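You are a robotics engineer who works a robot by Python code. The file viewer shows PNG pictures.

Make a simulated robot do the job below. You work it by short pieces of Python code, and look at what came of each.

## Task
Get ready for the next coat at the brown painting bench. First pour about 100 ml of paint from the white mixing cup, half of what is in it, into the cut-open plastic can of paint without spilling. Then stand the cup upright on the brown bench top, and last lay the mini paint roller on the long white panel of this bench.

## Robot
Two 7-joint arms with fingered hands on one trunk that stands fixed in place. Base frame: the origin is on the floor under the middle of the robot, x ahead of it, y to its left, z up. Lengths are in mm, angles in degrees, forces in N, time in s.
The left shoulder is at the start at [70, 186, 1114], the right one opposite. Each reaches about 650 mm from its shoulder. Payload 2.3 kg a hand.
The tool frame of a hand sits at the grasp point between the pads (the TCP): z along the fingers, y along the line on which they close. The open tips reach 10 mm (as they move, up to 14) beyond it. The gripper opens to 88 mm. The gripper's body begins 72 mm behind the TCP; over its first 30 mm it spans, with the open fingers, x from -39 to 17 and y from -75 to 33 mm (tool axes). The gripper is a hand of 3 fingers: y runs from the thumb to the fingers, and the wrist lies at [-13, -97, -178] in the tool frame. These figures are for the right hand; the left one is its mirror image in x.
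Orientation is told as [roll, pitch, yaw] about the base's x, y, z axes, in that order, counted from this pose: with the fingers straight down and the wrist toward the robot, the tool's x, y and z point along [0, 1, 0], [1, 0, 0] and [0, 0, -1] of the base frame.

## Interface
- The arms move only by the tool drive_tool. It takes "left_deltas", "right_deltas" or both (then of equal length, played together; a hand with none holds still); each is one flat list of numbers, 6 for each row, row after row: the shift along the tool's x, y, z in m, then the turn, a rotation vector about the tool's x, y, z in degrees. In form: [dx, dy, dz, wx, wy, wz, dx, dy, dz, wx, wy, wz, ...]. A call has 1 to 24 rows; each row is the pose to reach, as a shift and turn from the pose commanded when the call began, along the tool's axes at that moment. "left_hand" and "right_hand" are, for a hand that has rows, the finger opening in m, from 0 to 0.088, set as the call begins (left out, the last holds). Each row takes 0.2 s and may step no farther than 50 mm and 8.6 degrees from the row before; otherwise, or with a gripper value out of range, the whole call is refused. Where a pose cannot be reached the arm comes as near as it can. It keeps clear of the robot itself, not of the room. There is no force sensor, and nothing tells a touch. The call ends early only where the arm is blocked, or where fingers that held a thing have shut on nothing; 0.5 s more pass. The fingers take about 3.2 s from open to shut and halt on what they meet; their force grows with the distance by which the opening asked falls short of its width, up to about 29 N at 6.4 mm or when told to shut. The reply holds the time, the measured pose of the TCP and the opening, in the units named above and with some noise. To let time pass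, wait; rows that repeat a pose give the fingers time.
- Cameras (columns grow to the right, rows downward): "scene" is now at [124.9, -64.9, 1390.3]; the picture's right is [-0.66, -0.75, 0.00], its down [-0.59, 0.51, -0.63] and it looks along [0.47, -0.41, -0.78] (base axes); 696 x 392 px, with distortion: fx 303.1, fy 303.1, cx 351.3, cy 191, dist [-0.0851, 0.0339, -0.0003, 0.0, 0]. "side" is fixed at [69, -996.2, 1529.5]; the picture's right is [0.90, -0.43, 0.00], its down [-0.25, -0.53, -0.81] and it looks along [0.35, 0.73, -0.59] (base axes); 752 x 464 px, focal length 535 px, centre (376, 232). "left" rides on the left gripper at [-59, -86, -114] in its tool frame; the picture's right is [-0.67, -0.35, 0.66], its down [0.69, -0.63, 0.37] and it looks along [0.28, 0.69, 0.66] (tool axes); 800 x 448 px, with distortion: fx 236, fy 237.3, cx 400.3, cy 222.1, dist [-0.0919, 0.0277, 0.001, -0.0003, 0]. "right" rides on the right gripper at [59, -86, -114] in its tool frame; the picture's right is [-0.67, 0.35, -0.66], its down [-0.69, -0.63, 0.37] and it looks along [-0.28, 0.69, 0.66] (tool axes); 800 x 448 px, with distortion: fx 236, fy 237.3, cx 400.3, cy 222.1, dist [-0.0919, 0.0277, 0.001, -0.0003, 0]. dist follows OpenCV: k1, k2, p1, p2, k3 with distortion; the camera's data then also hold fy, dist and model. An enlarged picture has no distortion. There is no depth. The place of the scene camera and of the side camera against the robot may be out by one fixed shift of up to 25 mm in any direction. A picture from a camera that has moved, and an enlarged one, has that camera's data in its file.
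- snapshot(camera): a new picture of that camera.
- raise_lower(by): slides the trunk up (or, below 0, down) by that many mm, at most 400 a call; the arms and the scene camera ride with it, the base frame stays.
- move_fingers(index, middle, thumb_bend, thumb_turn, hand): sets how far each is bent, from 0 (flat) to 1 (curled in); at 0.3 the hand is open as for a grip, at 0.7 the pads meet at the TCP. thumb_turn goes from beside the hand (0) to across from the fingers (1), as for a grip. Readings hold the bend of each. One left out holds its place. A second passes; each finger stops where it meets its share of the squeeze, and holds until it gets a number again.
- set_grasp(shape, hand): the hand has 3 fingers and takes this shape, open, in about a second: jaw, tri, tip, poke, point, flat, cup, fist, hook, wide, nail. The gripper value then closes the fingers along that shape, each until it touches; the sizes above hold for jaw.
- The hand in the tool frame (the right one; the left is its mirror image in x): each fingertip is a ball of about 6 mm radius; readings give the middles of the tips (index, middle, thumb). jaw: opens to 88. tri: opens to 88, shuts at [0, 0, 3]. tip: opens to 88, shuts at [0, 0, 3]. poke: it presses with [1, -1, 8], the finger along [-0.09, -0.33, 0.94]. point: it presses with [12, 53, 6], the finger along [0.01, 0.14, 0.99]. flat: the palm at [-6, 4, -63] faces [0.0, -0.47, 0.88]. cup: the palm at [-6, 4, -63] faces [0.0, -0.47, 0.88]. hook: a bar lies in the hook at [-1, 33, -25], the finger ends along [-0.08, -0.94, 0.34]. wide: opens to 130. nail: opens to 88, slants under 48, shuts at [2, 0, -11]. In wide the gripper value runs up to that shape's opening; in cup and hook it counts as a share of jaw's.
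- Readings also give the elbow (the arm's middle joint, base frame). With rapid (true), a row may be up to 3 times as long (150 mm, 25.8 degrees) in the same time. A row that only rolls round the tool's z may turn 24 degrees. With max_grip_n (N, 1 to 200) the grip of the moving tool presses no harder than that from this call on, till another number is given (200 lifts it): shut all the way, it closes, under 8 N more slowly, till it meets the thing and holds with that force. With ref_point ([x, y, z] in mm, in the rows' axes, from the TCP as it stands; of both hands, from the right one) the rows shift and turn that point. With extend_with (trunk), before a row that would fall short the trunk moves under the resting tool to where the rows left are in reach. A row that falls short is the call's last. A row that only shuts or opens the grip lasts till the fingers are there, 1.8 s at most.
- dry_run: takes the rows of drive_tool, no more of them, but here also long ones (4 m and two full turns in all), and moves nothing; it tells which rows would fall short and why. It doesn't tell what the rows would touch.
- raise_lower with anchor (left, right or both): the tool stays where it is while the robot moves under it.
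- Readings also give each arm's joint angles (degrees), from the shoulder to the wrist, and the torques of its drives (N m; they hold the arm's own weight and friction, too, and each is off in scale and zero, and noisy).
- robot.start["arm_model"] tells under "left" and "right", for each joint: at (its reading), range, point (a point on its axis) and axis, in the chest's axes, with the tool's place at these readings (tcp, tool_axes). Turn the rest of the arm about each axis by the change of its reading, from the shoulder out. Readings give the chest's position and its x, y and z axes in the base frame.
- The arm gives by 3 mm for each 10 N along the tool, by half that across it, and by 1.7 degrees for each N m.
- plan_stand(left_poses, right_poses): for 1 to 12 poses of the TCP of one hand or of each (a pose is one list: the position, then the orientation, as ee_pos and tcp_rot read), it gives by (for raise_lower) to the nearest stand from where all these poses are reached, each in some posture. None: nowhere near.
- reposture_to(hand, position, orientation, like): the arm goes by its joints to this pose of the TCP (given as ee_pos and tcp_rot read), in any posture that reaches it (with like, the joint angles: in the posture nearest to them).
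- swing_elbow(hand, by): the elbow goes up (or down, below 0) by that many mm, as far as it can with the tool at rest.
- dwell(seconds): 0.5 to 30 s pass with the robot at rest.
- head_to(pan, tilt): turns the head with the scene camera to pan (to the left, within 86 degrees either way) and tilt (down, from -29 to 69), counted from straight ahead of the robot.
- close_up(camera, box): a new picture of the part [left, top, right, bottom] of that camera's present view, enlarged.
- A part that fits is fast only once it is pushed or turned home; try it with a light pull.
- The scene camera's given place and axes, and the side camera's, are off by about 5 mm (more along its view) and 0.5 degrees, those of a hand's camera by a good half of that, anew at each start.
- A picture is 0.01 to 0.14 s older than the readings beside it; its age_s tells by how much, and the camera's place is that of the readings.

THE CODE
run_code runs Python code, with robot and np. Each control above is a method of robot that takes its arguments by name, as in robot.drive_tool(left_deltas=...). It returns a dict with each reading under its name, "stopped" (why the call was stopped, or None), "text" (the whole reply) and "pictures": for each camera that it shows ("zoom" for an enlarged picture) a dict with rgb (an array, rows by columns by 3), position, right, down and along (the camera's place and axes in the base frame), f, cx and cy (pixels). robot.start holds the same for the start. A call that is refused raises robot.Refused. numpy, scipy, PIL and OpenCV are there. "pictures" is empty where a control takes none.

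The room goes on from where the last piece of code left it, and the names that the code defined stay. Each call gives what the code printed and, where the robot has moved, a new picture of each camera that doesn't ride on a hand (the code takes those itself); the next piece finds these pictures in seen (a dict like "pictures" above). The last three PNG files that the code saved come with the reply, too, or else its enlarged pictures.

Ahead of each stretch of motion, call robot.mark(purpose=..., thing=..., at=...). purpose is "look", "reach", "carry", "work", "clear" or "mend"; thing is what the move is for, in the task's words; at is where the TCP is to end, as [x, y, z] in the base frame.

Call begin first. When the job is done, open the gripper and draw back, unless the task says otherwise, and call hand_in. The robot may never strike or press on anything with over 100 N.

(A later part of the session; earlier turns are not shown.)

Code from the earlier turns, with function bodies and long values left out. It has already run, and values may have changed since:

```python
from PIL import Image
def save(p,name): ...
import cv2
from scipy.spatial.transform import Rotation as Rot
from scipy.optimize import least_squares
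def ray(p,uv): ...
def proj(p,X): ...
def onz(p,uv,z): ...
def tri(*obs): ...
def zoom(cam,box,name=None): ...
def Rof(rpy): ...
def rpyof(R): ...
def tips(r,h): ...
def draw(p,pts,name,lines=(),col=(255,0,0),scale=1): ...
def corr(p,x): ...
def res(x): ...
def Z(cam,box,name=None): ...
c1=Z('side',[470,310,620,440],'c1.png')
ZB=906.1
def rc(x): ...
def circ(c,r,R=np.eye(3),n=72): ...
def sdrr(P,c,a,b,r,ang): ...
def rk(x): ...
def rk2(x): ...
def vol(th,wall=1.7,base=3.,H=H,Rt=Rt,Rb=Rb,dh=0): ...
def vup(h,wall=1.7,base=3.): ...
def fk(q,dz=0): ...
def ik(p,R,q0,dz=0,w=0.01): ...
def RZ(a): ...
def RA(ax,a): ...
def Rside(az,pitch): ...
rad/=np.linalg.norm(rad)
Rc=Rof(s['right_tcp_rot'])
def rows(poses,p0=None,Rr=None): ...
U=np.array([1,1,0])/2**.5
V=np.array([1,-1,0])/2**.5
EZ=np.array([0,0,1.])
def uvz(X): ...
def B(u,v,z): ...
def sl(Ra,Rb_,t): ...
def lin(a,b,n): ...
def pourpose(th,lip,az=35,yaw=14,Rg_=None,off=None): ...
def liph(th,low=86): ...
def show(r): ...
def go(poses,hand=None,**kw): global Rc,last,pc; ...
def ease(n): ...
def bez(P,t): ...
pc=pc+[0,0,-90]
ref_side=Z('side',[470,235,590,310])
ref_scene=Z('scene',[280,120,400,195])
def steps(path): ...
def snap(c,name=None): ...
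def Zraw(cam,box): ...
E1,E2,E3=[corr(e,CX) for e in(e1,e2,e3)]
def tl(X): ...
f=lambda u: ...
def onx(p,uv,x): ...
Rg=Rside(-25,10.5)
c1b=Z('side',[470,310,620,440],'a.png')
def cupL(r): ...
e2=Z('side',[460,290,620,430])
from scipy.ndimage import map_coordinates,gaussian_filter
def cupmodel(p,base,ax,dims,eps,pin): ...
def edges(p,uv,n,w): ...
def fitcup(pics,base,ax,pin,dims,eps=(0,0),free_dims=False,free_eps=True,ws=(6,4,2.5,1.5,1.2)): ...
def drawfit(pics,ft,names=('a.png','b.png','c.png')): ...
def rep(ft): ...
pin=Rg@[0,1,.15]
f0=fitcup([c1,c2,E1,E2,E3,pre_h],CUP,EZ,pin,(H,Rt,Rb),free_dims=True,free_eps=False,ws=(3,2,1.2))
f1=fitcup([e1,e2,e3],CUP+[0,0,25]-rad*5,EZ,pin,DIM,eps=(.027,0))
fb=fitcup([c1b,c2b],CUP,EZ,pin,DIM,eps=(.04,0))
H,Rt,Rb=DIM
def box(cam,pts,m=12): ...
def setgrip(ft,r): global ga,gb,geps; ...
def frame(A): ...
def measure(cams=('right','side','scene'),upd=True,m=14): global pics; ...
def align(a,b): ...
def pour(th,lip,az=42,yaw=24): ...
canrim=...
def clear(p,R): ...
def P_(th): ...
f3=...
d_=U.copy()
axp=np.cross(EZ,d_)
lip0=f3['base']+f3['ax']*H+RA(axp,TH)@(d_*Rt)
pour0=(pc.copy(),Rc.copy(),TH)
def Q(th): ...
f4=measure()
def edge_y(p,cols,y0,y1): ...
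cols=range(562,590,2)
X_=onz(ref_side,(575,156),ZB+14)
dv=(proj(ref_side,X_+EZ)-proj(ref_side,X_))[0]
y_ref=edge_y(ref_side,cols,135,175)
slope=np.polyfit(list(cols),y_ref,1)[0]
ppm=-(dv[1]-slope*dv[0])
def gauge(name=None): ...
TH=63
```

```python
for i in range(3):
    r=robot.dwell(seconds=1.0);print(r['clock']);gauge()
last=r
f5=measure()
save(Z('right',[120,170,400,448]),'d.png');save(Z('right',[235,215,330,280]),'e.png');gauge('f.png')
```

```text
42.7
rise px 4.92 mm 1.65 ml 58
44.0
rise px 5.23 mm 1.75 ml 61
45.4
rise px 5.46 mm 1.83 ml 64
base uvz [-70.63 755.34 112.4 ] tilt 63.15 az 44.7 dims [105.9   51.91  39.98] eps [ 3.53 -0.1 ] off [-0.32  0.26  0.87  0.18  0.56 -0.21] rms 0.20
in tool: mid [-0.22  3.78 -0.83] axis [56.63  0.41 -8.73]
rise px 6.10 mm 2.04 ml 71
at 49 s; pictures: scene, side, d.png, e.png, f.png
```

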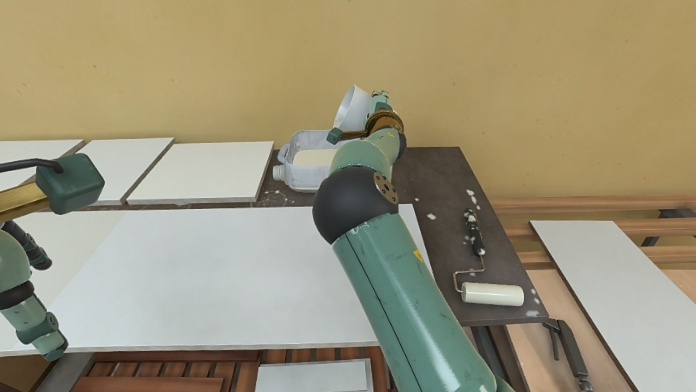

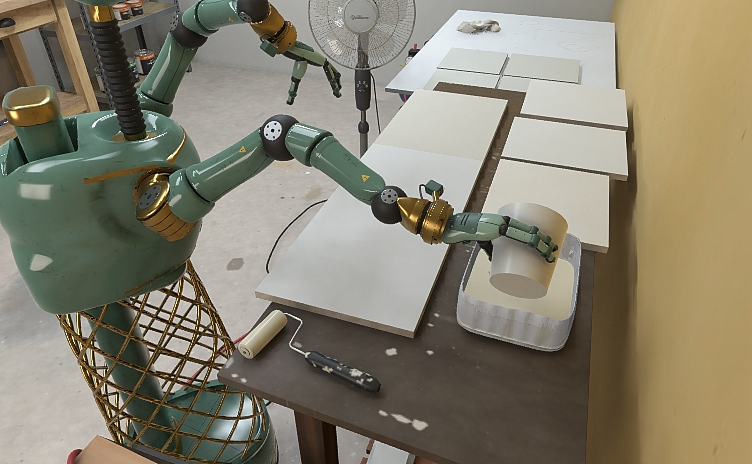

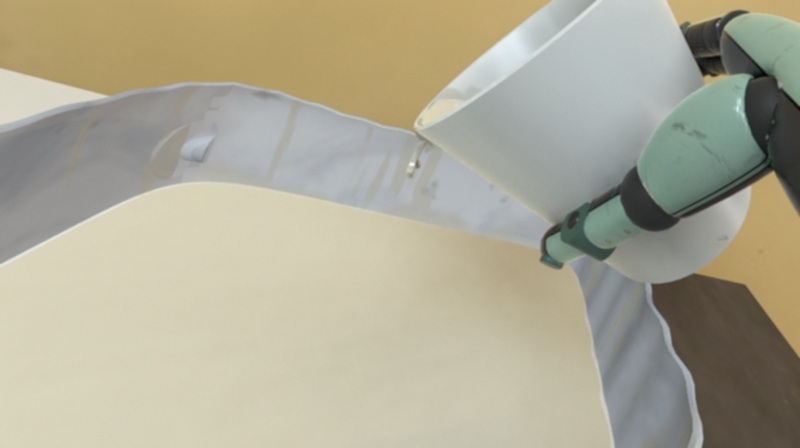

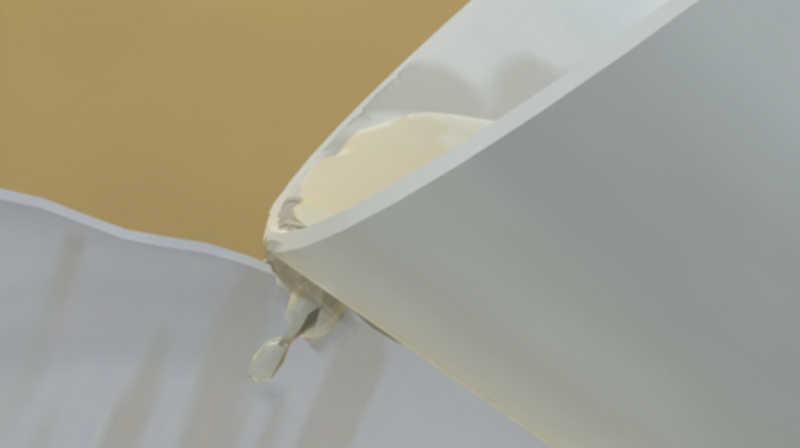

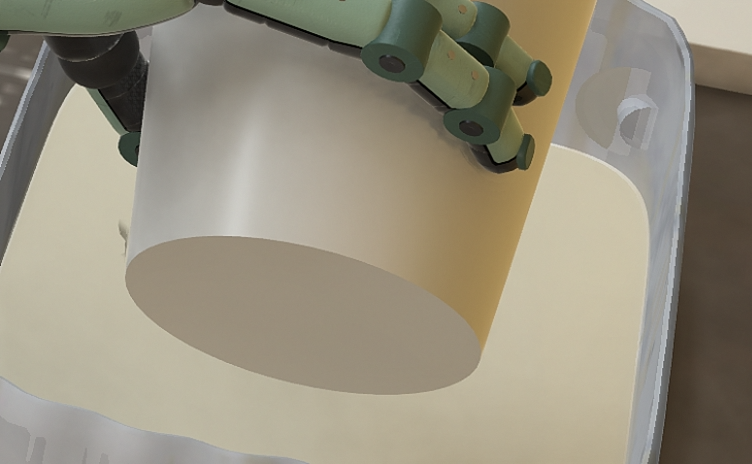

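```python
def ml():
    p=Z('side',[470,235,590,310]);return np.median(y_ref-edge_y(p,cols,135,175))/ppm*35
print(ml())
r=go([Q(TH+(66.3-TH)*t) for t in ease(5)]);TH=66.3
for i in range(12):
    m=ml();print(r['clock'],round(m,1))
    if m>=98: break
    r=robot.dwell(seconds=0.5)
r=go([Q(TH+(45-TH)*t) for t in ease(10)]);TH=45
save(Z('right',[120,170,400,448]),'d.png');save(Z('right',[235,215,330,280]),'e.png');gauge('f.png')
```

```text
72.39040428417374
t 52.9 stopped None pos [513.5, -553.2, 1036.3] err [-1.61  0.81  2.85] rot err [ 0.17 -0.18 -0.31]
 w 87.0 bend [0.3, 0.3, 0.34, 0.98] tips [[4.0, 52.2, -0.9], [-10.0, 50.1, 2.8], [-0.5, -44.2, 2.7]]
 q [123.0, 7.2, -62.3, 73.5, -19.5, 18.6, 81.1] tau [6.67, -2.89, -3.31, -2.49, 0.3, 0.4, 0.06] elbow uvz [ 18.24 351.71 231.6 ] chest [6.1, -3.1, 1023.6]
52.9 76.7
53.7 79.7
54.6 83.0
55.5 84.8
56.3 85.6
57.2 90.6
58.0 91.3
58.9 93.4
59.7 94.2
60.6 96.1
61.4 96.1
62.2 97.0
t 65.8 stopped None pos [510.1, -555.4, 1042.4] err [-1.01  2.61  2.88] rot err [0.01 0.03 0.13]
 w 87.0 bend [0.29, 0.3, 0.34, 0.98] tips [[4.0, 52.2, -0.9], [-10.0, 50.1, 2.8], [-0.5, -44.2, 2.7]]
 q [130.2, 13.7, -55.2, 74.8, -21.7, 22.4, 91.1] tau [6.31, -3.56, -2.56, -2.88, 0.41, 0.7, 0.02] elbow uvz [-11.17 355.39 246.3 ] chest [5.9, -3.3, 1023.7]
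rise px 8.33 mm 2.79 ml 98
at 67 s; pictures: scene, side, d.png, e.png, f.png
```

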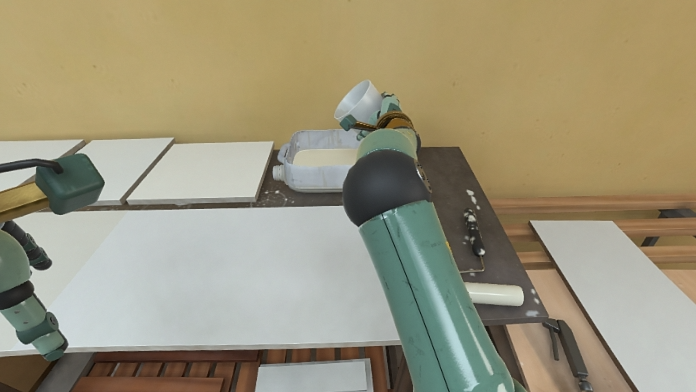

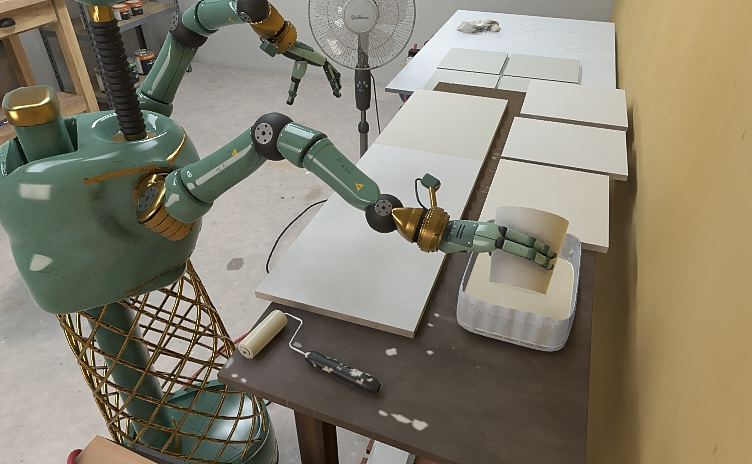

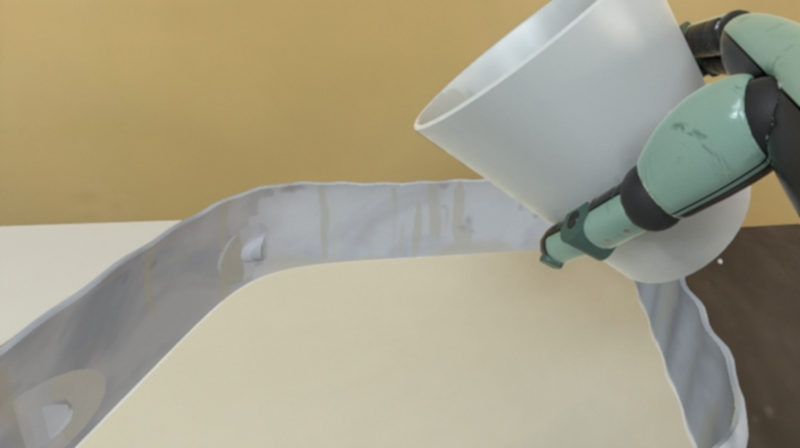

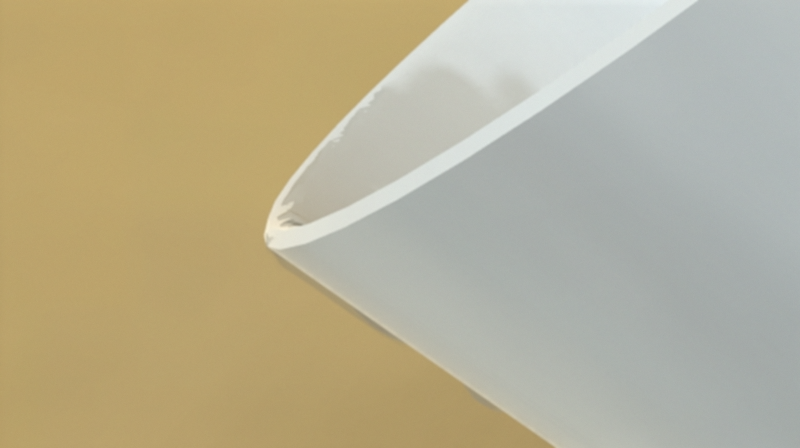

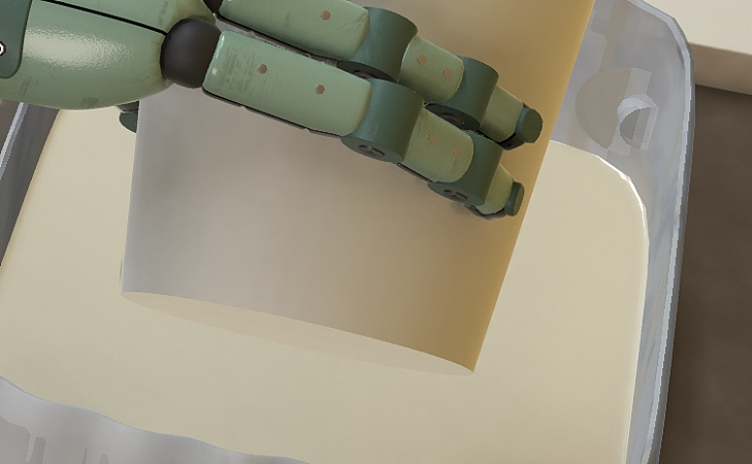

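```python
g1=Z('right',[380,260,520,370],'a.png');g2=Z('side',[470,300,620,440],'b.png');g3=Z('scene',[380,120,470,200],'c.png')
```

```text
at 67 s; pictures: a.png, b.png, c.png
```

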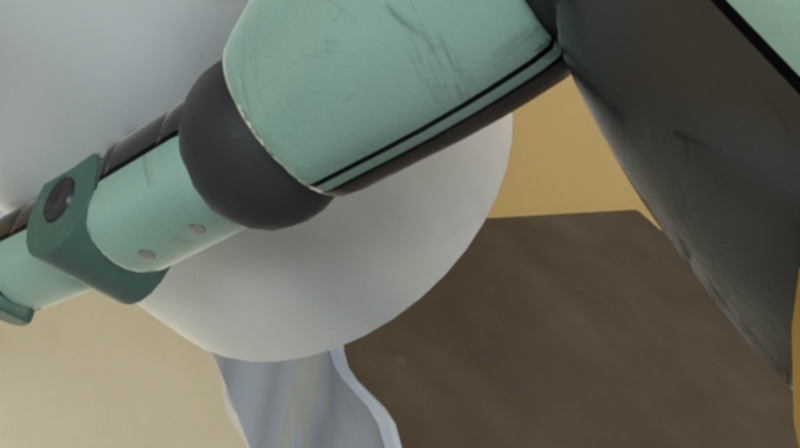

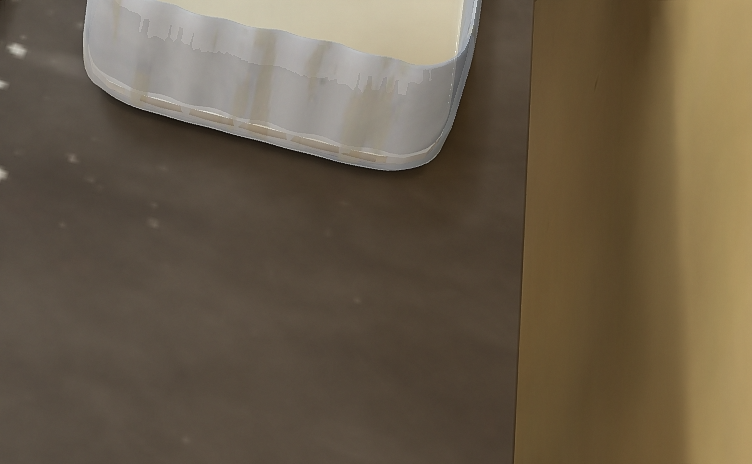

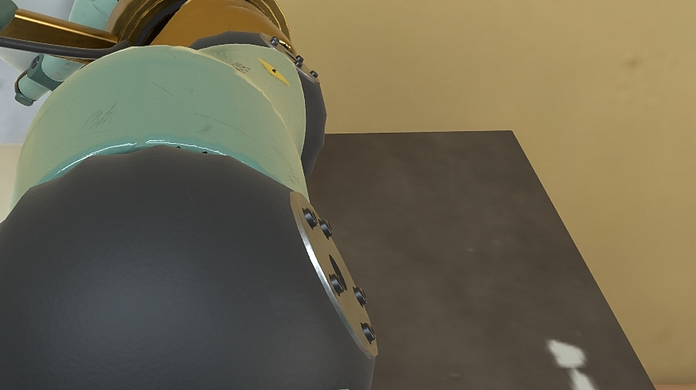

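```python
f6=measure()
def upright(base,yaw=0):
    Ru=RZ(yaw)@align(Rg@ga,EZ)@Rg;return base-Ru@gb,Ru
PL=B(-173,790,0)
pe,Re=upright(PL+[0,0,12])
robot.mark(purpose='carry',thing='white mixing cup',at=[float(a) for a in upright(PL)[0]])
path=[(bez([pc,pc-U*70+[0,0,40],pe+[0,0,125]-V*15,pe],t),sl(Rc,Re,1-(1-min(1,t/.75))**2)) for t in ease(24)]
print([round(clear(*a)) for a in path],steps(path));print(uvz([a[0] for a in path]).round().T)
print('hand clear',[round(min(np.linalg.norm(canrim-(p+R@c),axis=1).min()-rr for c,rr in(([-13,-45,-108],36),([0,-45,2],9),([0,-42,-20],11),([-4,-33,-47],12)))) for p,R in path])
print('flange, wrist',uvz([pe+Re@[-13,-45,-108],pe+Re@[-13,-97,-178]]))
d=robot.dry_run(right_deltas=rows(path));print(d['text'])
if 'every row is in reach' in d['text'] and min(clear(*a) for a in path)>13:
    r=go(path);f7=measure();print(ml())
```

```text
base uvz [-67.82 754.   105.74] tilt 45.00 az 44.9 dims [105.9   51.91  39.98] eps [ 4.11 -0.78] off [-0.42 -0.3   1.67  1.    0.14  0.53] rms 0.20
in tool: mid [-2.25  3.09 -1.79] axis [56.64  0.67 -8.65]
[23, 22, 22, 21, 22, 23, 25, 28, 31, 34, 37, 39, 41, 42, 44, 45, 48, 51, 52, 53, 53, 52, 52, 51] (np.float64(11.237732962543587), np.float64(4.540260771529935))
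[[ -37.  -42.  -48.  -55.  -63.  -72.  -81.  -91. -100. -110. -119. -128. -136. -143. -149. -155. -159. -163. -165. -167. -168. -169. -169. -169.]
 [ 756.  756.  756.  757.  757.  758.  759.  760.  762.  764.  766.  768.  770.  773.  775.  777.  780.  782.  784.  786.  788.  789.  790.  791.]
 [ 136.  138.  142.  145.  149.  152.  155.  158.  160.  160.  160.  158.  155.  150.  143.  135.  126.  116.  105.   94.   84.   74.   65.   59.]]
hand clear [51, 54, 58, 62, 62, 63, 64, 66, 67, 69, 70, 71, 70, 68, 65, 61, 56, 51, 47, 44, 42, 42, 43, 45]
flange, wrist [[-164.2   673.35   61.85]
 [-138.87  590.5    71.81]]
every row is in reach
right fingertips at the last pose, as now bent (base frame): [[416.0, -725.0, 971.0], [419.0, -724.0, 957.0], [460.0, -639.0, 965.0]]
t 72.5 stopped None pos [439.2, -677.7, 967.6] err [-0.31  1.31  2.58] rot err [ 0.07 -0.02  0.01]
 w 85.8 bend [0.28, 0.3, 0.34, 0.98] tips [[5.7, 53.8, -0.6], [-10.0, 50.1, 2.8], [-0.5, -44.2, 2.7]]
 q [109.7, 34.6, -50.1, 57.4, 17.3, 24.7, 107.0] tau [5.48, -2.52, -2.33, -2.65, 0.18, 0.95, 0.03] elbow uvz [-62.65 403.76 164.5 ] chest [3.8, -3.8, 1024.0]
base uvz [-172.39  787.97   15.01] tilt 0.76 az -19.9 dims [105.9   51.91  39.98] eps [ 4.97 -0.48] off [-1.01  0.15  1.6   1.65  0.13  1.42] rms 0.21
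in tool: mid [-1.87  2.83 -2.12] axis [56.75  0.53 -7.92]
93.13043517039242
at 73 s; pictures: scene, side, a.png, b.png, c.png
```

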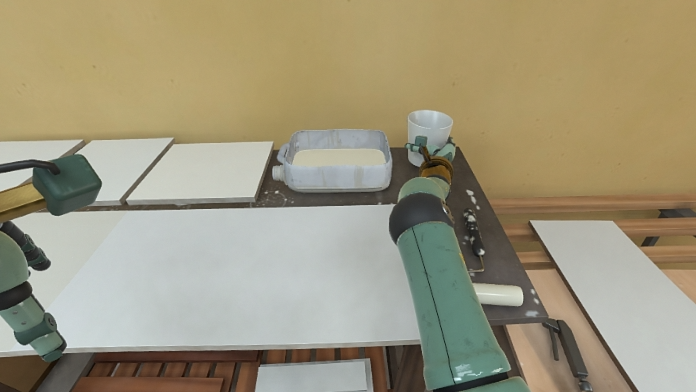

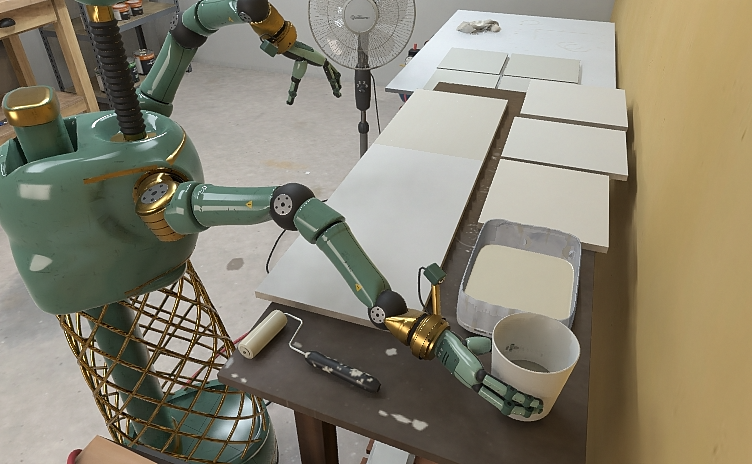

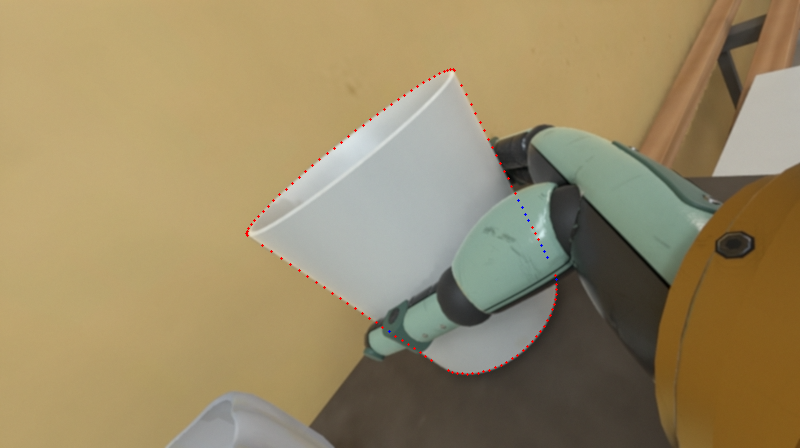

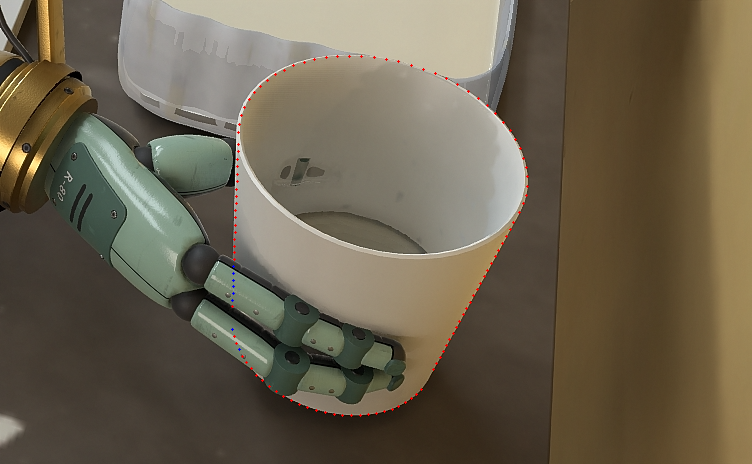

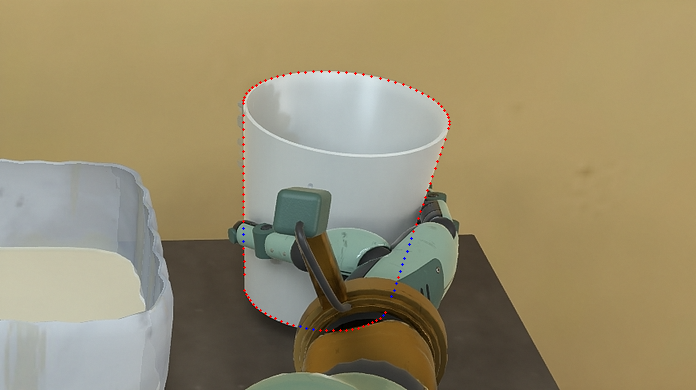

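```python
def level(p,ft,i,pts,sq,wall=2.2):
    b=ft['base']+p['right']*ft['off'][2*i]+p['down']*ft['off'][2*i+1];A=ft['ax']
    pn=pin-A*(pin@A);pn/=np.linalg.norm(pn);e2_=np.cross(A,pn)
    def f(x):
        X=np.array([onz(p,u,b[2]+x[0]) for u in pts])-b
        return np.hypot(X@pn/(1-sq*ft['eps'][0]),X@e2_)-(Rb+(Rt-Rb)*(X@A)/H-wall)
    so=least_squares(f,[30]);return so.x[0],vup(so.x[0],wall),so.fun
for sq in(0,1):
    print('before',level(e2,f1,1,[(295,194),(325,188),(360,191),(400,207),(435,228),(462,255)],sq))
    print('after',level(pics[1],f7,1,[(297,214),(320,212),(350,213),(380,222),(405,235),(425,251)],sq))
p=Z('side',[470,235,590,310],'a.png')
for c0,y0 in((200,73),(300,94),(400,116),(500,137),(570,155)):
    cs=range(c0-10,c0+10,2);print(c0,np.median(edge_y(ref_side,cs,y0-20,y0+14)-edge_y(p,cs,y0-20,y0+14))/ppm*35)
save(Z('side',[480,305,600,380]),'b.png')
```

```text
before (np.float64(40.37734106161138), np.float64(190.14466871958084), array([ 1.49,  1.38,  0.57, -1.57, -1.23, -0.27]))
after (np.float64(26.928997029886546), np.float64(117.12763503695486), array([-0.73, -1.1 , -0.07,  0.27,  0.69,  0.92]))
before (np.float64(41.47811508839097), np.float64(196.3585385847325), array([ 2.31,  2.1 ,  0.91, -1.9 , -2.03, -1.1 ]))
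after (np.float64(28.27937395378994), np.float64(124.22025677596443), array([ 0.14, -0.4 ,  0.25,  0.03,  0.  , -0.03]))
200 87.2340916321402
300 86.4264416524949
400 87.56046066618929
500 89.9454480879417
570 92.68153205440474
at 73 s; pictures: a.png, b.png
```

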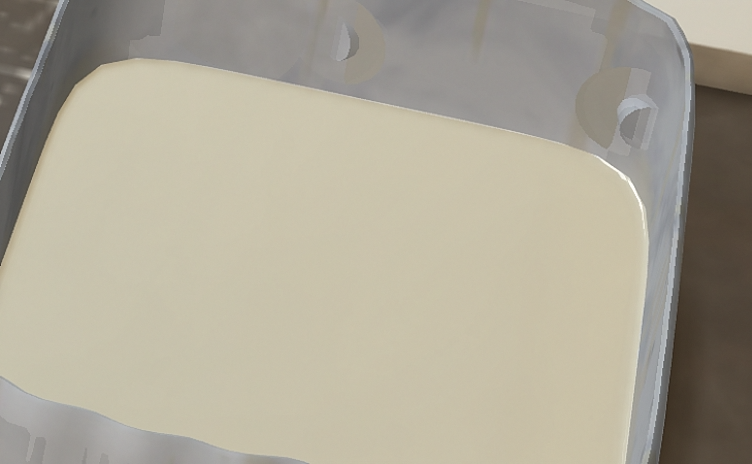

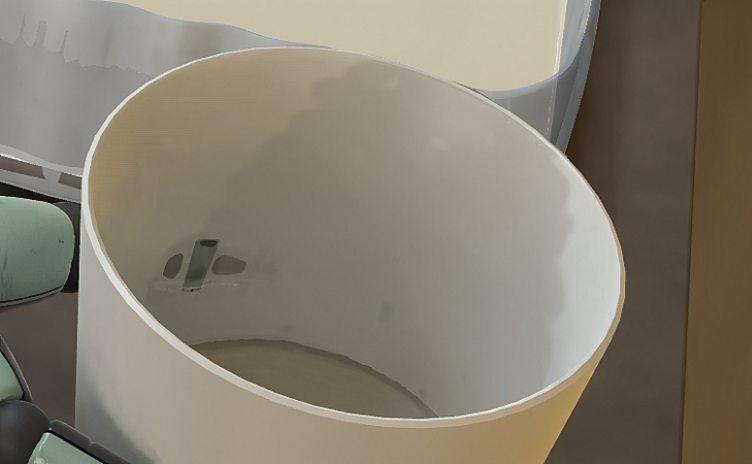

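```python
def enh(p,bx,name,k=3):
    I=np.asarray(p['rgb'])[bx[1]:bx[3],bx[0]:bx[2]].astype(float);lo,hi=np.percentile(I,[1,99])
    Image.fromarray(cv2.resize(np.clip((I-lo)/(hi-lo)*255,0,255).astype('uint8'),None,fx=k,fy=k,interpolation=cv2.INTER_CUBIC)).save(name)
pa=pics[1]
enh(pa,(260,150,480,280),'a.png',4);enh(e2,(270,150,490,280),'b.png',4);enh(c1,(240,150,460,280),'c.png',4)
for c0,y0 in((200,73),(300,94),(400,116),(500,137),(570,155)):
    cs=range(c0-10,c0+10,2);ya=edge_y(ref_side,cs,y0-20,y0+14);sp=np.polyfit(list(cs),ya,1)[0]
    X_=onz(ref_side,(c0,y0),ZB+14);dv=(proj(ref_side,X_+EZ)-proj(ref_side,X_))[0];pp=-(dv[1]-sp*dv[0])
    print(c0,uvz(X_),pp,np.median(ya-edge_y(p,cs,y0-20,y0+14))/pp)
# paint heights in the tipped cup, from the hand pictures taken at 55.2 and 63.15 degrees
hz=Z('right',[235,215,330,280]);Rm=Rof(last['right_tcp_rot']);pm=np.array(last['right_ee_pos'])
def recam(pos,R):
    q=dict(hz);D=R@Rm.T;q['position']=pos+D@(hz['position']-pm)
    for k in('right','down','along'):q[k]=D@hz[k]
    return q
for ft,pos,R,pts in((f4,[510.1,-556.2,1038.7],Rot.from_rotvec([.09,-.02,-.24],degrees=True).as_matrix()@Q(55)[1],[(360,150),(400,139),(440,136),(478,134)]),(f5,[512,-553,1035.9],Rot.from_rotvec([-.02,-.01,-.19],degrees=True).as_matrix()@Q(63)[1],[(360,130),(400,116),(440,113),(493,121)])):
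    q=recam(np.array(pos),R);b=ft['base']+q['right']*ft['off'][0]+q['down']*ft['off'][1];A=ft['ax']
    pn=R@[0,1,.15];pn-=A*(pn@A);pn/=np.linalg.norm(pn);e_=np.cross(A,pn);th=np.degrees(np.arccos(A[2]))
    zl_=(b+A*H)[2]-(Rt-2.2)*np.sin(np.radians(th));out=[]
    for u in pts:
        o,d=ray(q,u);ts=np.arange(100,220,.05);X=o+np.outer(ts,d)-b
        g=np.hypot(X@pn/(1-ft['eps'][0]),X@e_)-(Rb+(Rt-Rb)*(X@A)/H-2.2);j=np.where(g<0)[0][-1]
        dh=X[j,2]+b[2]-zl_;out.append((round(X[j]@A),round(dh,1),round(vol(th,2.2,3,H,Rt,Rb,dh))))
    print(th,out)
```

```text
200 [[147.07 712.8   14.  ]] 2.7755960404449636 2.6847908244831986
300 [[146.73 741.9   14.  ]] 2.8176319007420365 2.620250714045345
400 [[145.92 770.57  14.  ]] 2.8408253959160206 2.632958216090968
500 [[145.6 798.7  14. ]] 2.8736907422987175 2.673742823234977
570 [[143.83 818.22  14.  ]] 2.9920291859667336 2.646109729725294
55.16435692395249 [(103, np.float64(0.5), 195), (101, np.float64(0.7), 197), (98, np.float64(0.7), 197), (96, np.float64(0.7), 197)]
63.1513100540209 [(104, np.float64(1.2), 123), (102, np.float64(2.0), 129), (100, np.float64(2.4), 133), (95, np.float64(2.5), 133)]
at 73 s; pictures: a.png, b.png, c.png
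```

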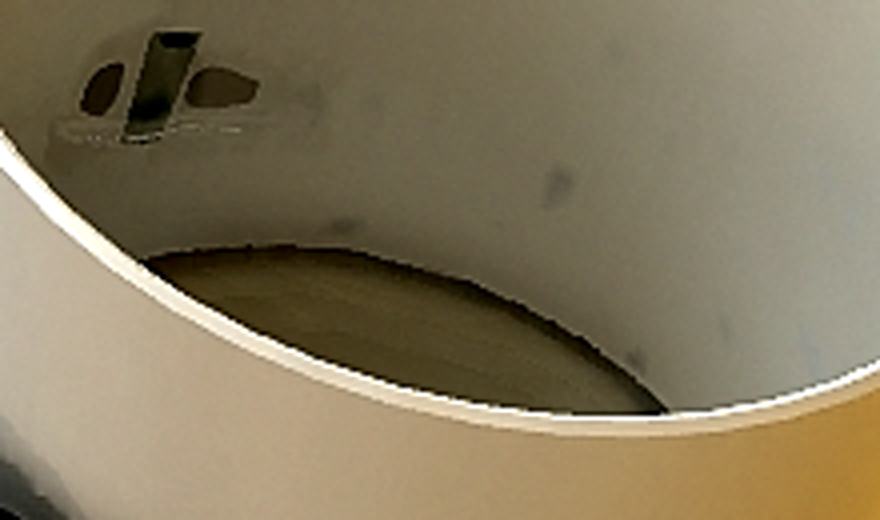

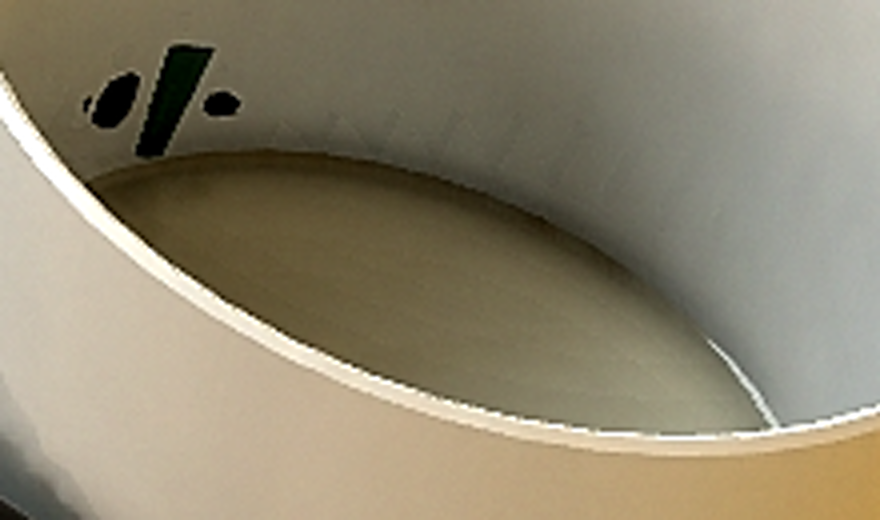

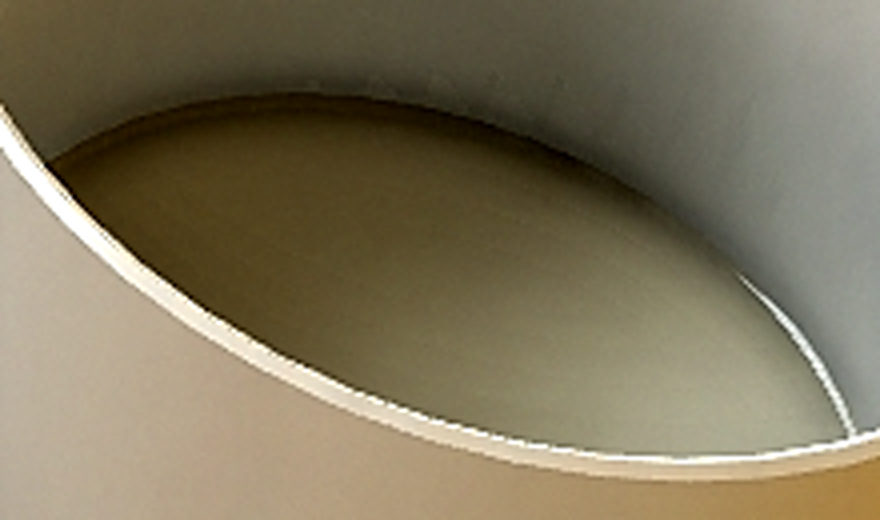

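```python
Re=align(f7['ax'],EZ)@Rc;pe=pc+[0,0,-16]
r=go([(pc+(pe-pc)*t,sl(Rc,Re,t)) for t in(.15,.38,.6,.78,.91,1)])
f8=measure();enh(pics[1],(260,150,480,280),'c.png',4)
```

```text
t 74.5 stopped None pos [437.9, -677.5, 950.7] err [-1.61  1.51  1.68] rot err [ 0.12  0.02 -0.08]
 w 86.5 bend [0.28, 0.3, 0.32, 0.98] tips [[5.7, 53.8, -0.6], [-10.0, 50.1, 2.8], [0.2, -46.5, 3.3]]
 q [105.9, 35.3, -48.3, 56.1, 19.8, 26.8, 106.9] tau [4.82, -2.24, -2.27, -2.4, 0.09, 0.59, 0.01] elbow uvz [-62.51 408.71 153.5 ] chest [3.5, -3.4, 1024.0]
base uvz [-173.28  788.28    0.11] tilt 0.17 az -12.8 dims [105.9   51.91  39.98] eps [ 5.31 -0.01] off [-0.17  0.18  1.61  1.05 -0.37  1.23] rms 0.21
in tool: mid [ 0.26  3.45 -1.64] axis [56.76  0.46 -7.81]
at 75 s; pictures: scene, side, a.png, b.png, c.png
```

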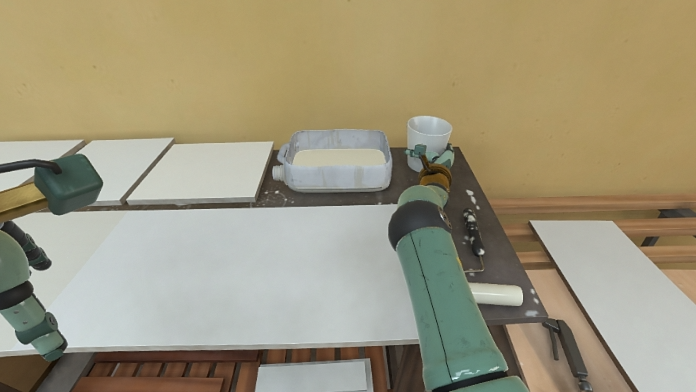

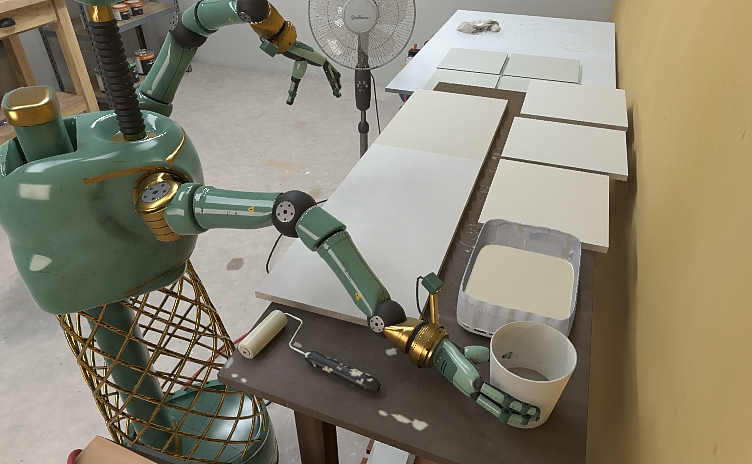

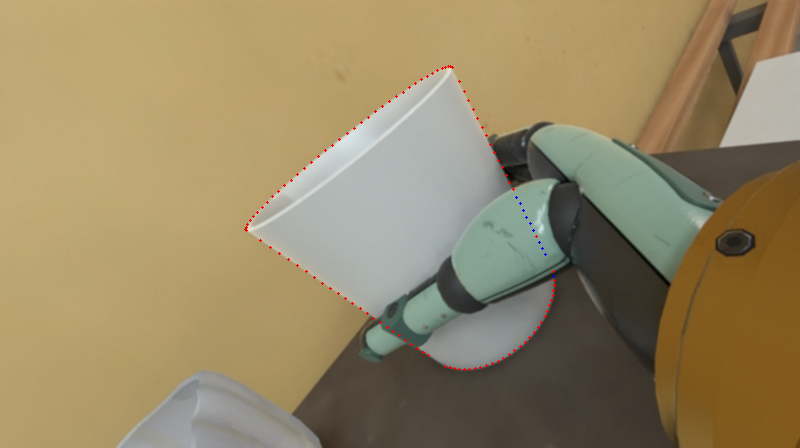

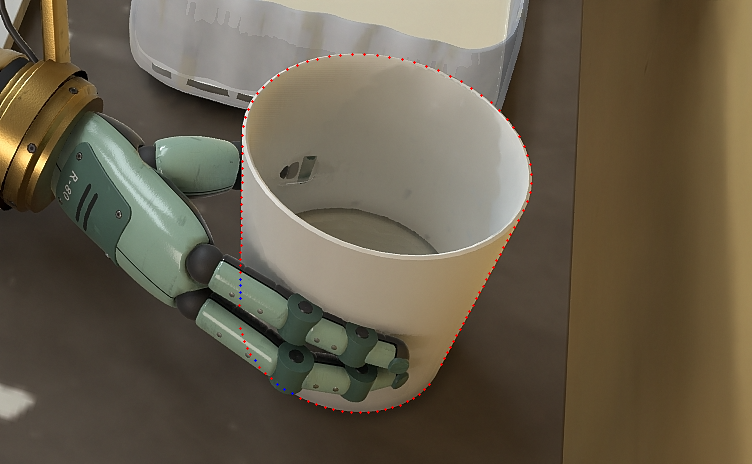

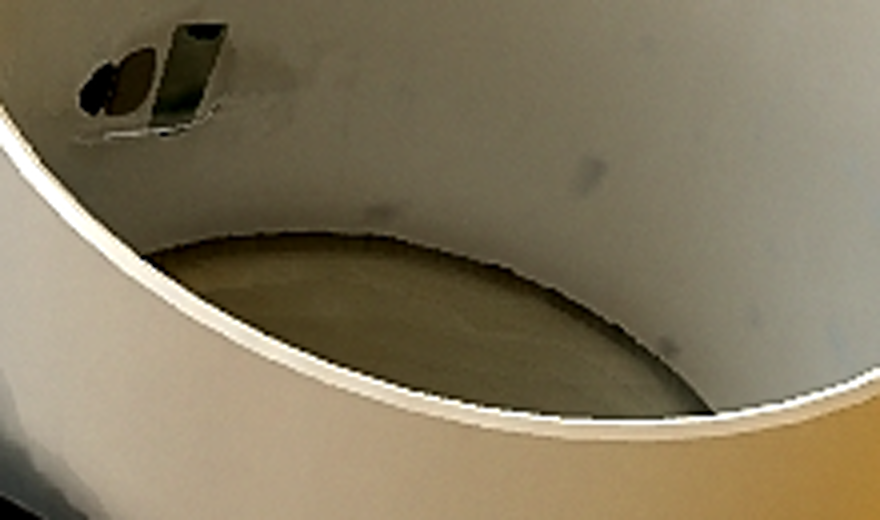

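```python
robot.mark(purpose='clear',thing='white mixing cup',at=[float(a) for a in pc-rad*95+[0,0,25]])
r=go([(pc,Rc)],hand=124)
geps=np.array([0,0.])
f9=measure(upd=False)
def autolevel(p,ft,i,h0,wall=2.2):
    b=ft['base']+p['right']*ft['off'][2*i]+p['down']*ft['off'][2*i+1]
    a0=np.arctan2(*(b-p['position'])[[1,0]]);a=a0+np.radians(np.linspace(-28,28,15));rr=Rb+(Rt-Rb)*h0/H-wall
    uv=proj(p,b+np.stack([rr*np.cos(a),rr*np.sin(a),h0+0*a],1));n=np.gradient(uv,axis=0);n=np.stack([n[:,1],-n[:,0]],1);n/=np.linalg.norm(n,axis=1)[:,None]
    e,ok=edges(p,uv,n,10);return level(p,ft,i,[tuple(u) for u in e[ok]],1)
print(autolevel(pics[1],f9,1,26));print(autolevel(c1,f0,0,43));print(autolevel(E2,f0,3,43));print(autolevel(c1b,fb,0,43));print(autolevel(pa,f7,1,28))
enh(pics[1],(260,150,480,280),'c.png',4)
```

```text
t 76.3 stopped None pos [438.2, -677.3, 950.3] err [-1.31  1.71  1.28] rot err [ 0.17  0.11 -0.08]
 w 125.0 bend [0.15, 0.17, 0.0, 1.0] tips [[4.8, 67.9, -11.2], [-9.9, 67.7, -7.7], [-0.9, -67.8, -10.0]]
 q [105.8, 35.3, -48.3, 56.0, 19.8, 26.7, 106.8] tau [4.7, -2.14, -2.05, -2.08, 0.1, 0.57, -0.02] elbow uvz [-62.51 408.71 153.5 ] chest [4.2, -3.7, 1025.0]
base uvz [-173.62  788.96   -0.23] tilt 0.15 az 4.1 dims [105.9   51.91  39.98] eps [-0.18 -0.13] off [-0.14 -0.43  1.27  0.59 -0.15  1.06] rms 0.17
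(np.float64(28.002518255496682), np.float64(122.7618176950715), array([ 0.8 ,  0.65,  0.64,  0.62,  0.34,  0.33,  0.05, -0.1 , -0.1 ,  0.04, -0.36, -0.35, -0.72, -0.95, -0.91]))
(np.float64(43.00575000912418), np.float64(205.04238591391817), array([-2.66,  1.62,  0.26,  0.26,  0.13,  0.  ,  0.13,  0.  , -0.  , -0.  , -0.  , -0.  , -0.13,  0.12,  0.12]))
(np.float64(42.81814704811083), np.float64(203.97216956074905), array([-2.95, -3.16,  0.73,  0.74,  0.57,  0.58,  0.41,  0.41,  0.24,  0.4 ,  0.4 ,  0.39,  0.23,  0.38,  0.22]))
(np.float64(44.23475955742182), np.float64(212.07978920434257), array([-0.81, -0.7 , -0.57, -0.69, -0.81, -0.8 , -0.78, -0.63, -0.61, -0.6 , -0.59, -0.33,  4.6 ,  1.68,  1.87]))
(np.float64(28.41062207997724), np.float64(124.91243089987091), array([ 0.23,  0.1 , -0.02,  0.14,  0.03,  0.19, -0.07, -0.2 , -0.04,  0.25, -0.04,  0.09, -0.2 , -0.23, -0.27]))
at 76 s; pictures: scene, side, a.png, b.png, c.png
```

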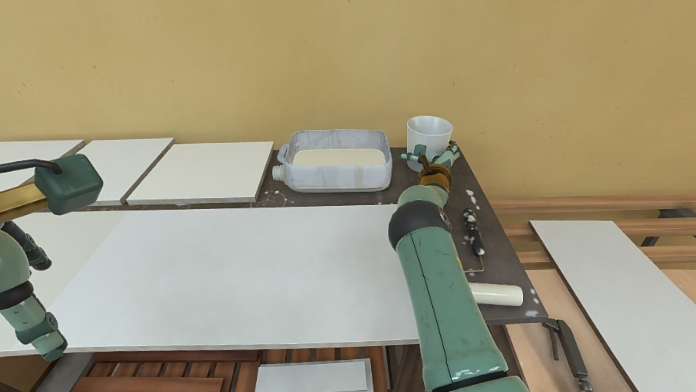

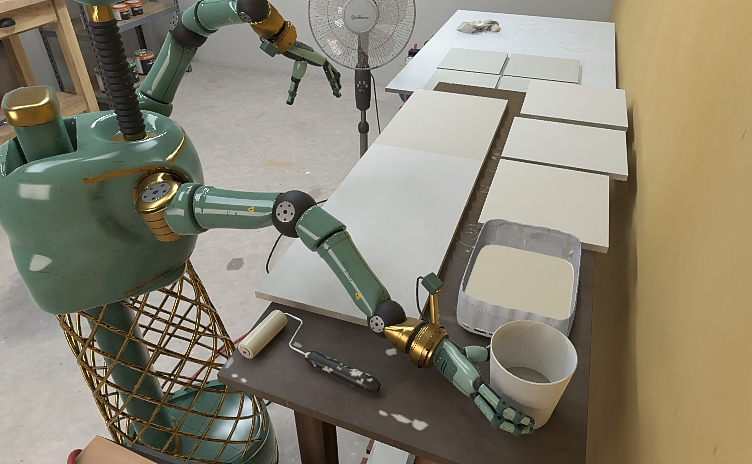

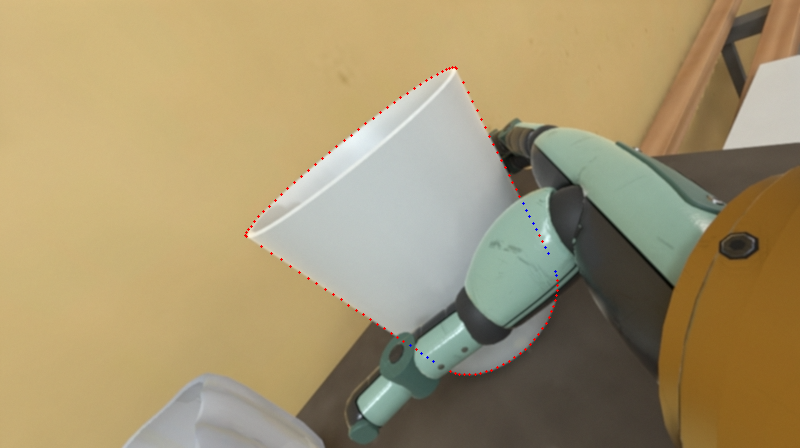

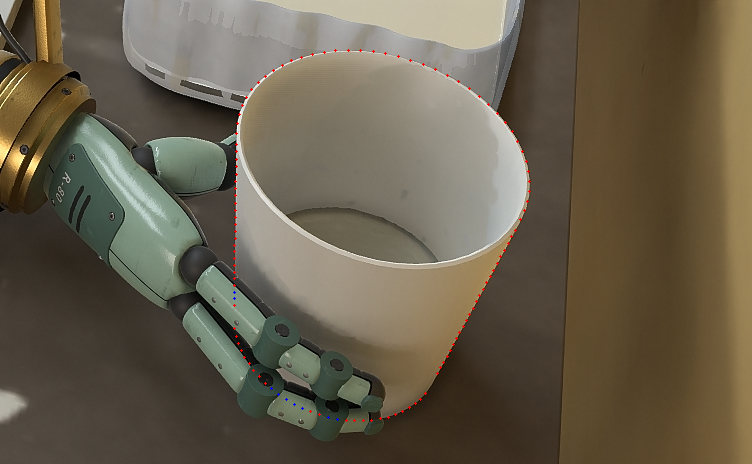

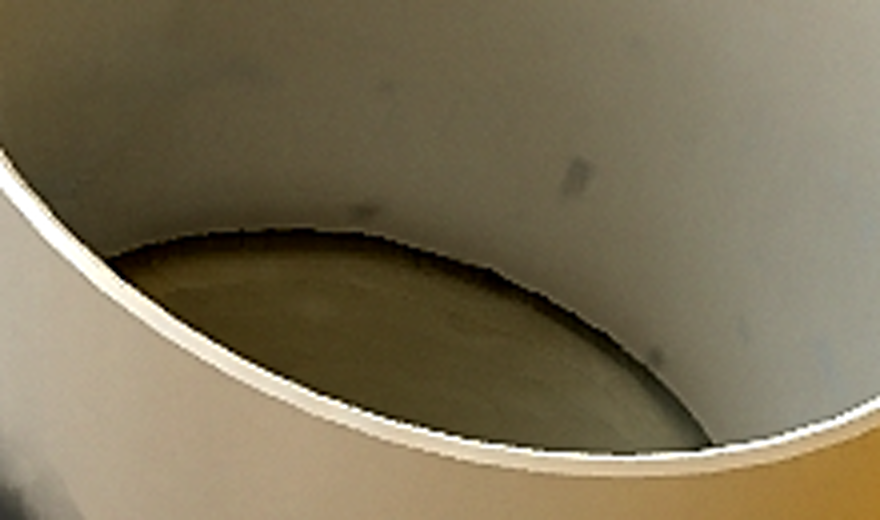

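```python
def rrpts(x,n=240):
    c=x[:2];a,b,r,ang=x[2:6];out=[]
    for t in np.linspace(0,2*np.pi,n,endpoint=False):
        d=np.array([np.cos(t),np.sin(t)]);lo,hi=0,200
        for _ in range(30):
            m=(lo+hi)/2
            if sdrr(c+d*m,c,a,b,r,ang)>0:hi=m
            else:lo=m
        out.append([*(c+d*lo),ZB+x[6]])
    return np.array(out)
LQ=np.array([560.37,-511.84,111.73,82.21,34.35,44.54,13.99]);PT=rrpts(LQ)
tn=np.roll(PT,-1,0)-np.roll(PT,1,0);NO=np.stack([tn[:,1],-tn[:,0],0*tn[:,0]],1);NO/=np.linalg.norm(NO,axis=1)[:,None]
def yel(p,uv,n,w=10):
    I=np.asarray(p['rgb']).astype(float);g=(I[...,0]-I[...,2]*.6)
    t=np.arange(-w,w+.01,.1);tg=np.stack([-n[:,1],n[:,0]],1);pr=0
    for k in range(-3,4):
        X=uv[:,None]+n[:,None]*t[None,:,None]+k*tg[:,None]-.5;pr=pr+map_coordinates(g,[X[...,1],X[...,0]],order=1,mode='nearest')/7
    d=-gaussian_filter(pr,(0,10),order=(0,1),mode='nearest')*10;j=d.argmax(1);return t[j],d.max(1)
pnow=Z('side',[470,235,590,310])
uv=proj(ref_side,PT);n=np.roll(uv,-1,0)-np.roll(uv,1,0);n=np.stack([n[:,1],-n[:,0]],1);n/=np.linalg.norm(n,axis=1)[:,None]
jr=((proj(ref_side,PT+NO)-uv)*n).sum(1);n*=np.sign(jr)[:,None];jr=abs(jr);jz=((proj(ref_side,PT+EZ)-uv)*n).sum(1)
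ta,ga_=yel(ref_side,uv,n);tb,gb_=yel(pnow,uv+n*jz[:,None]*2.5,n);tb=tb+jz*2.5
ok=(ga_>5)&(gb_>5)&(uvz(PT)[:,0]>5)&(uv[:,0]>15)&(uv[:,1]<450)
for i in np.where(ok)[0][::3]:print(uvz(PT[i])[0].round(),round(jz[i],2),round(jr[i],2),round(tb[i]-ta[i],1))
so=least_squares(lambda x:(jz*x[0]+jr*x[1]-(tb-ta))[ok],[2.5,0],loss='cauchy',f_scale=.3);print(so.x)
save(Z('scene',[280,120,400,195]),'a.png');save(ref_scene,'b.png');save(Z('left',[540,0,800,200]),'c.png')
```

```text
[117. 841.  14.] 1.21 3.63 3.4
[127. 837.  14.] 2.15 3.01 5.8
[135. 831.  14.] 2.57 2.54 7.1
[141. 824.  14.] 2.75 2.25 7.7
[145. 814.  14.] 2.81 2.1 7.5
[146. 804.  14.] 2.81 2.07 7.6
[146. 794.  14.] 2.8 2.07 7.4
[146. 785.  14.] 2.79 2.06 7.4
[146. 776.  14.] 2.78 2.05 7.4
[146. 767.  14.] 2.78 2.05 7.3
[146. 758.  14.] 2.77 2.04 7.3
[146. 749.  14.] 2.76 2.04 7.2
[146. 740.  14.] 2.76 2.03 7.3
[146. 731.  14.] 2.75 2.03 7.3
[146. 722.  14.] 2.74 2.02 7.3
[146. 712.  14.] 2.73 2.01 7.3
[145. 702.  14.] 2.71 2.04 7.3
[141. 693.  14.] 2.61 2.17 6.9
[135. 685.  14.] 2.39 2.44 5.8
[126. 680.  14.] 1.92 2.87 4.1
[116. 677.  14.] 0.93 3.38 3.4
[104. 677.  14.] 0.54 3.5 2.5
[ 94. 676.  14.] 0.54 3.53 2.3
[ 84. 676.  14.] 0.54 3.55 2.3
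[ 76. 676.  14.] 0.55 3.58 2.2
[ 68. 676.  14.] 0.55 3.6 2.2
[ 61. 676.  14.] 0.55 3.62 2.2
[ 28. 840.  14.] 0.51 4.13 2.1
[ 34. 840.  14.] 0.51 4.11 2.0
[ 41. 840.  14.] 0.51 4.09 2.1
[ 47. 840.  14.] 0.5 4.06 2.1
[ 54. 841.  14.] 0.5 4.04 2.0
[ 61. 841.  14.] 0.5 4.01 2.0
[ 68. 841.  14.] 0.49 3.99 2.3
[ 76. 841.  14.] 0.49 3.96 2.0
[ 85. 841.  14.] 0.49 3.93 2.0
[ 94. 841.  14.] 0.48 3.9 2.1
[105. 841.  14.] 0.48 3.87 2.5
[2.5  0.21]
at 76 s; pictures: a.png, b.png, c.png
```

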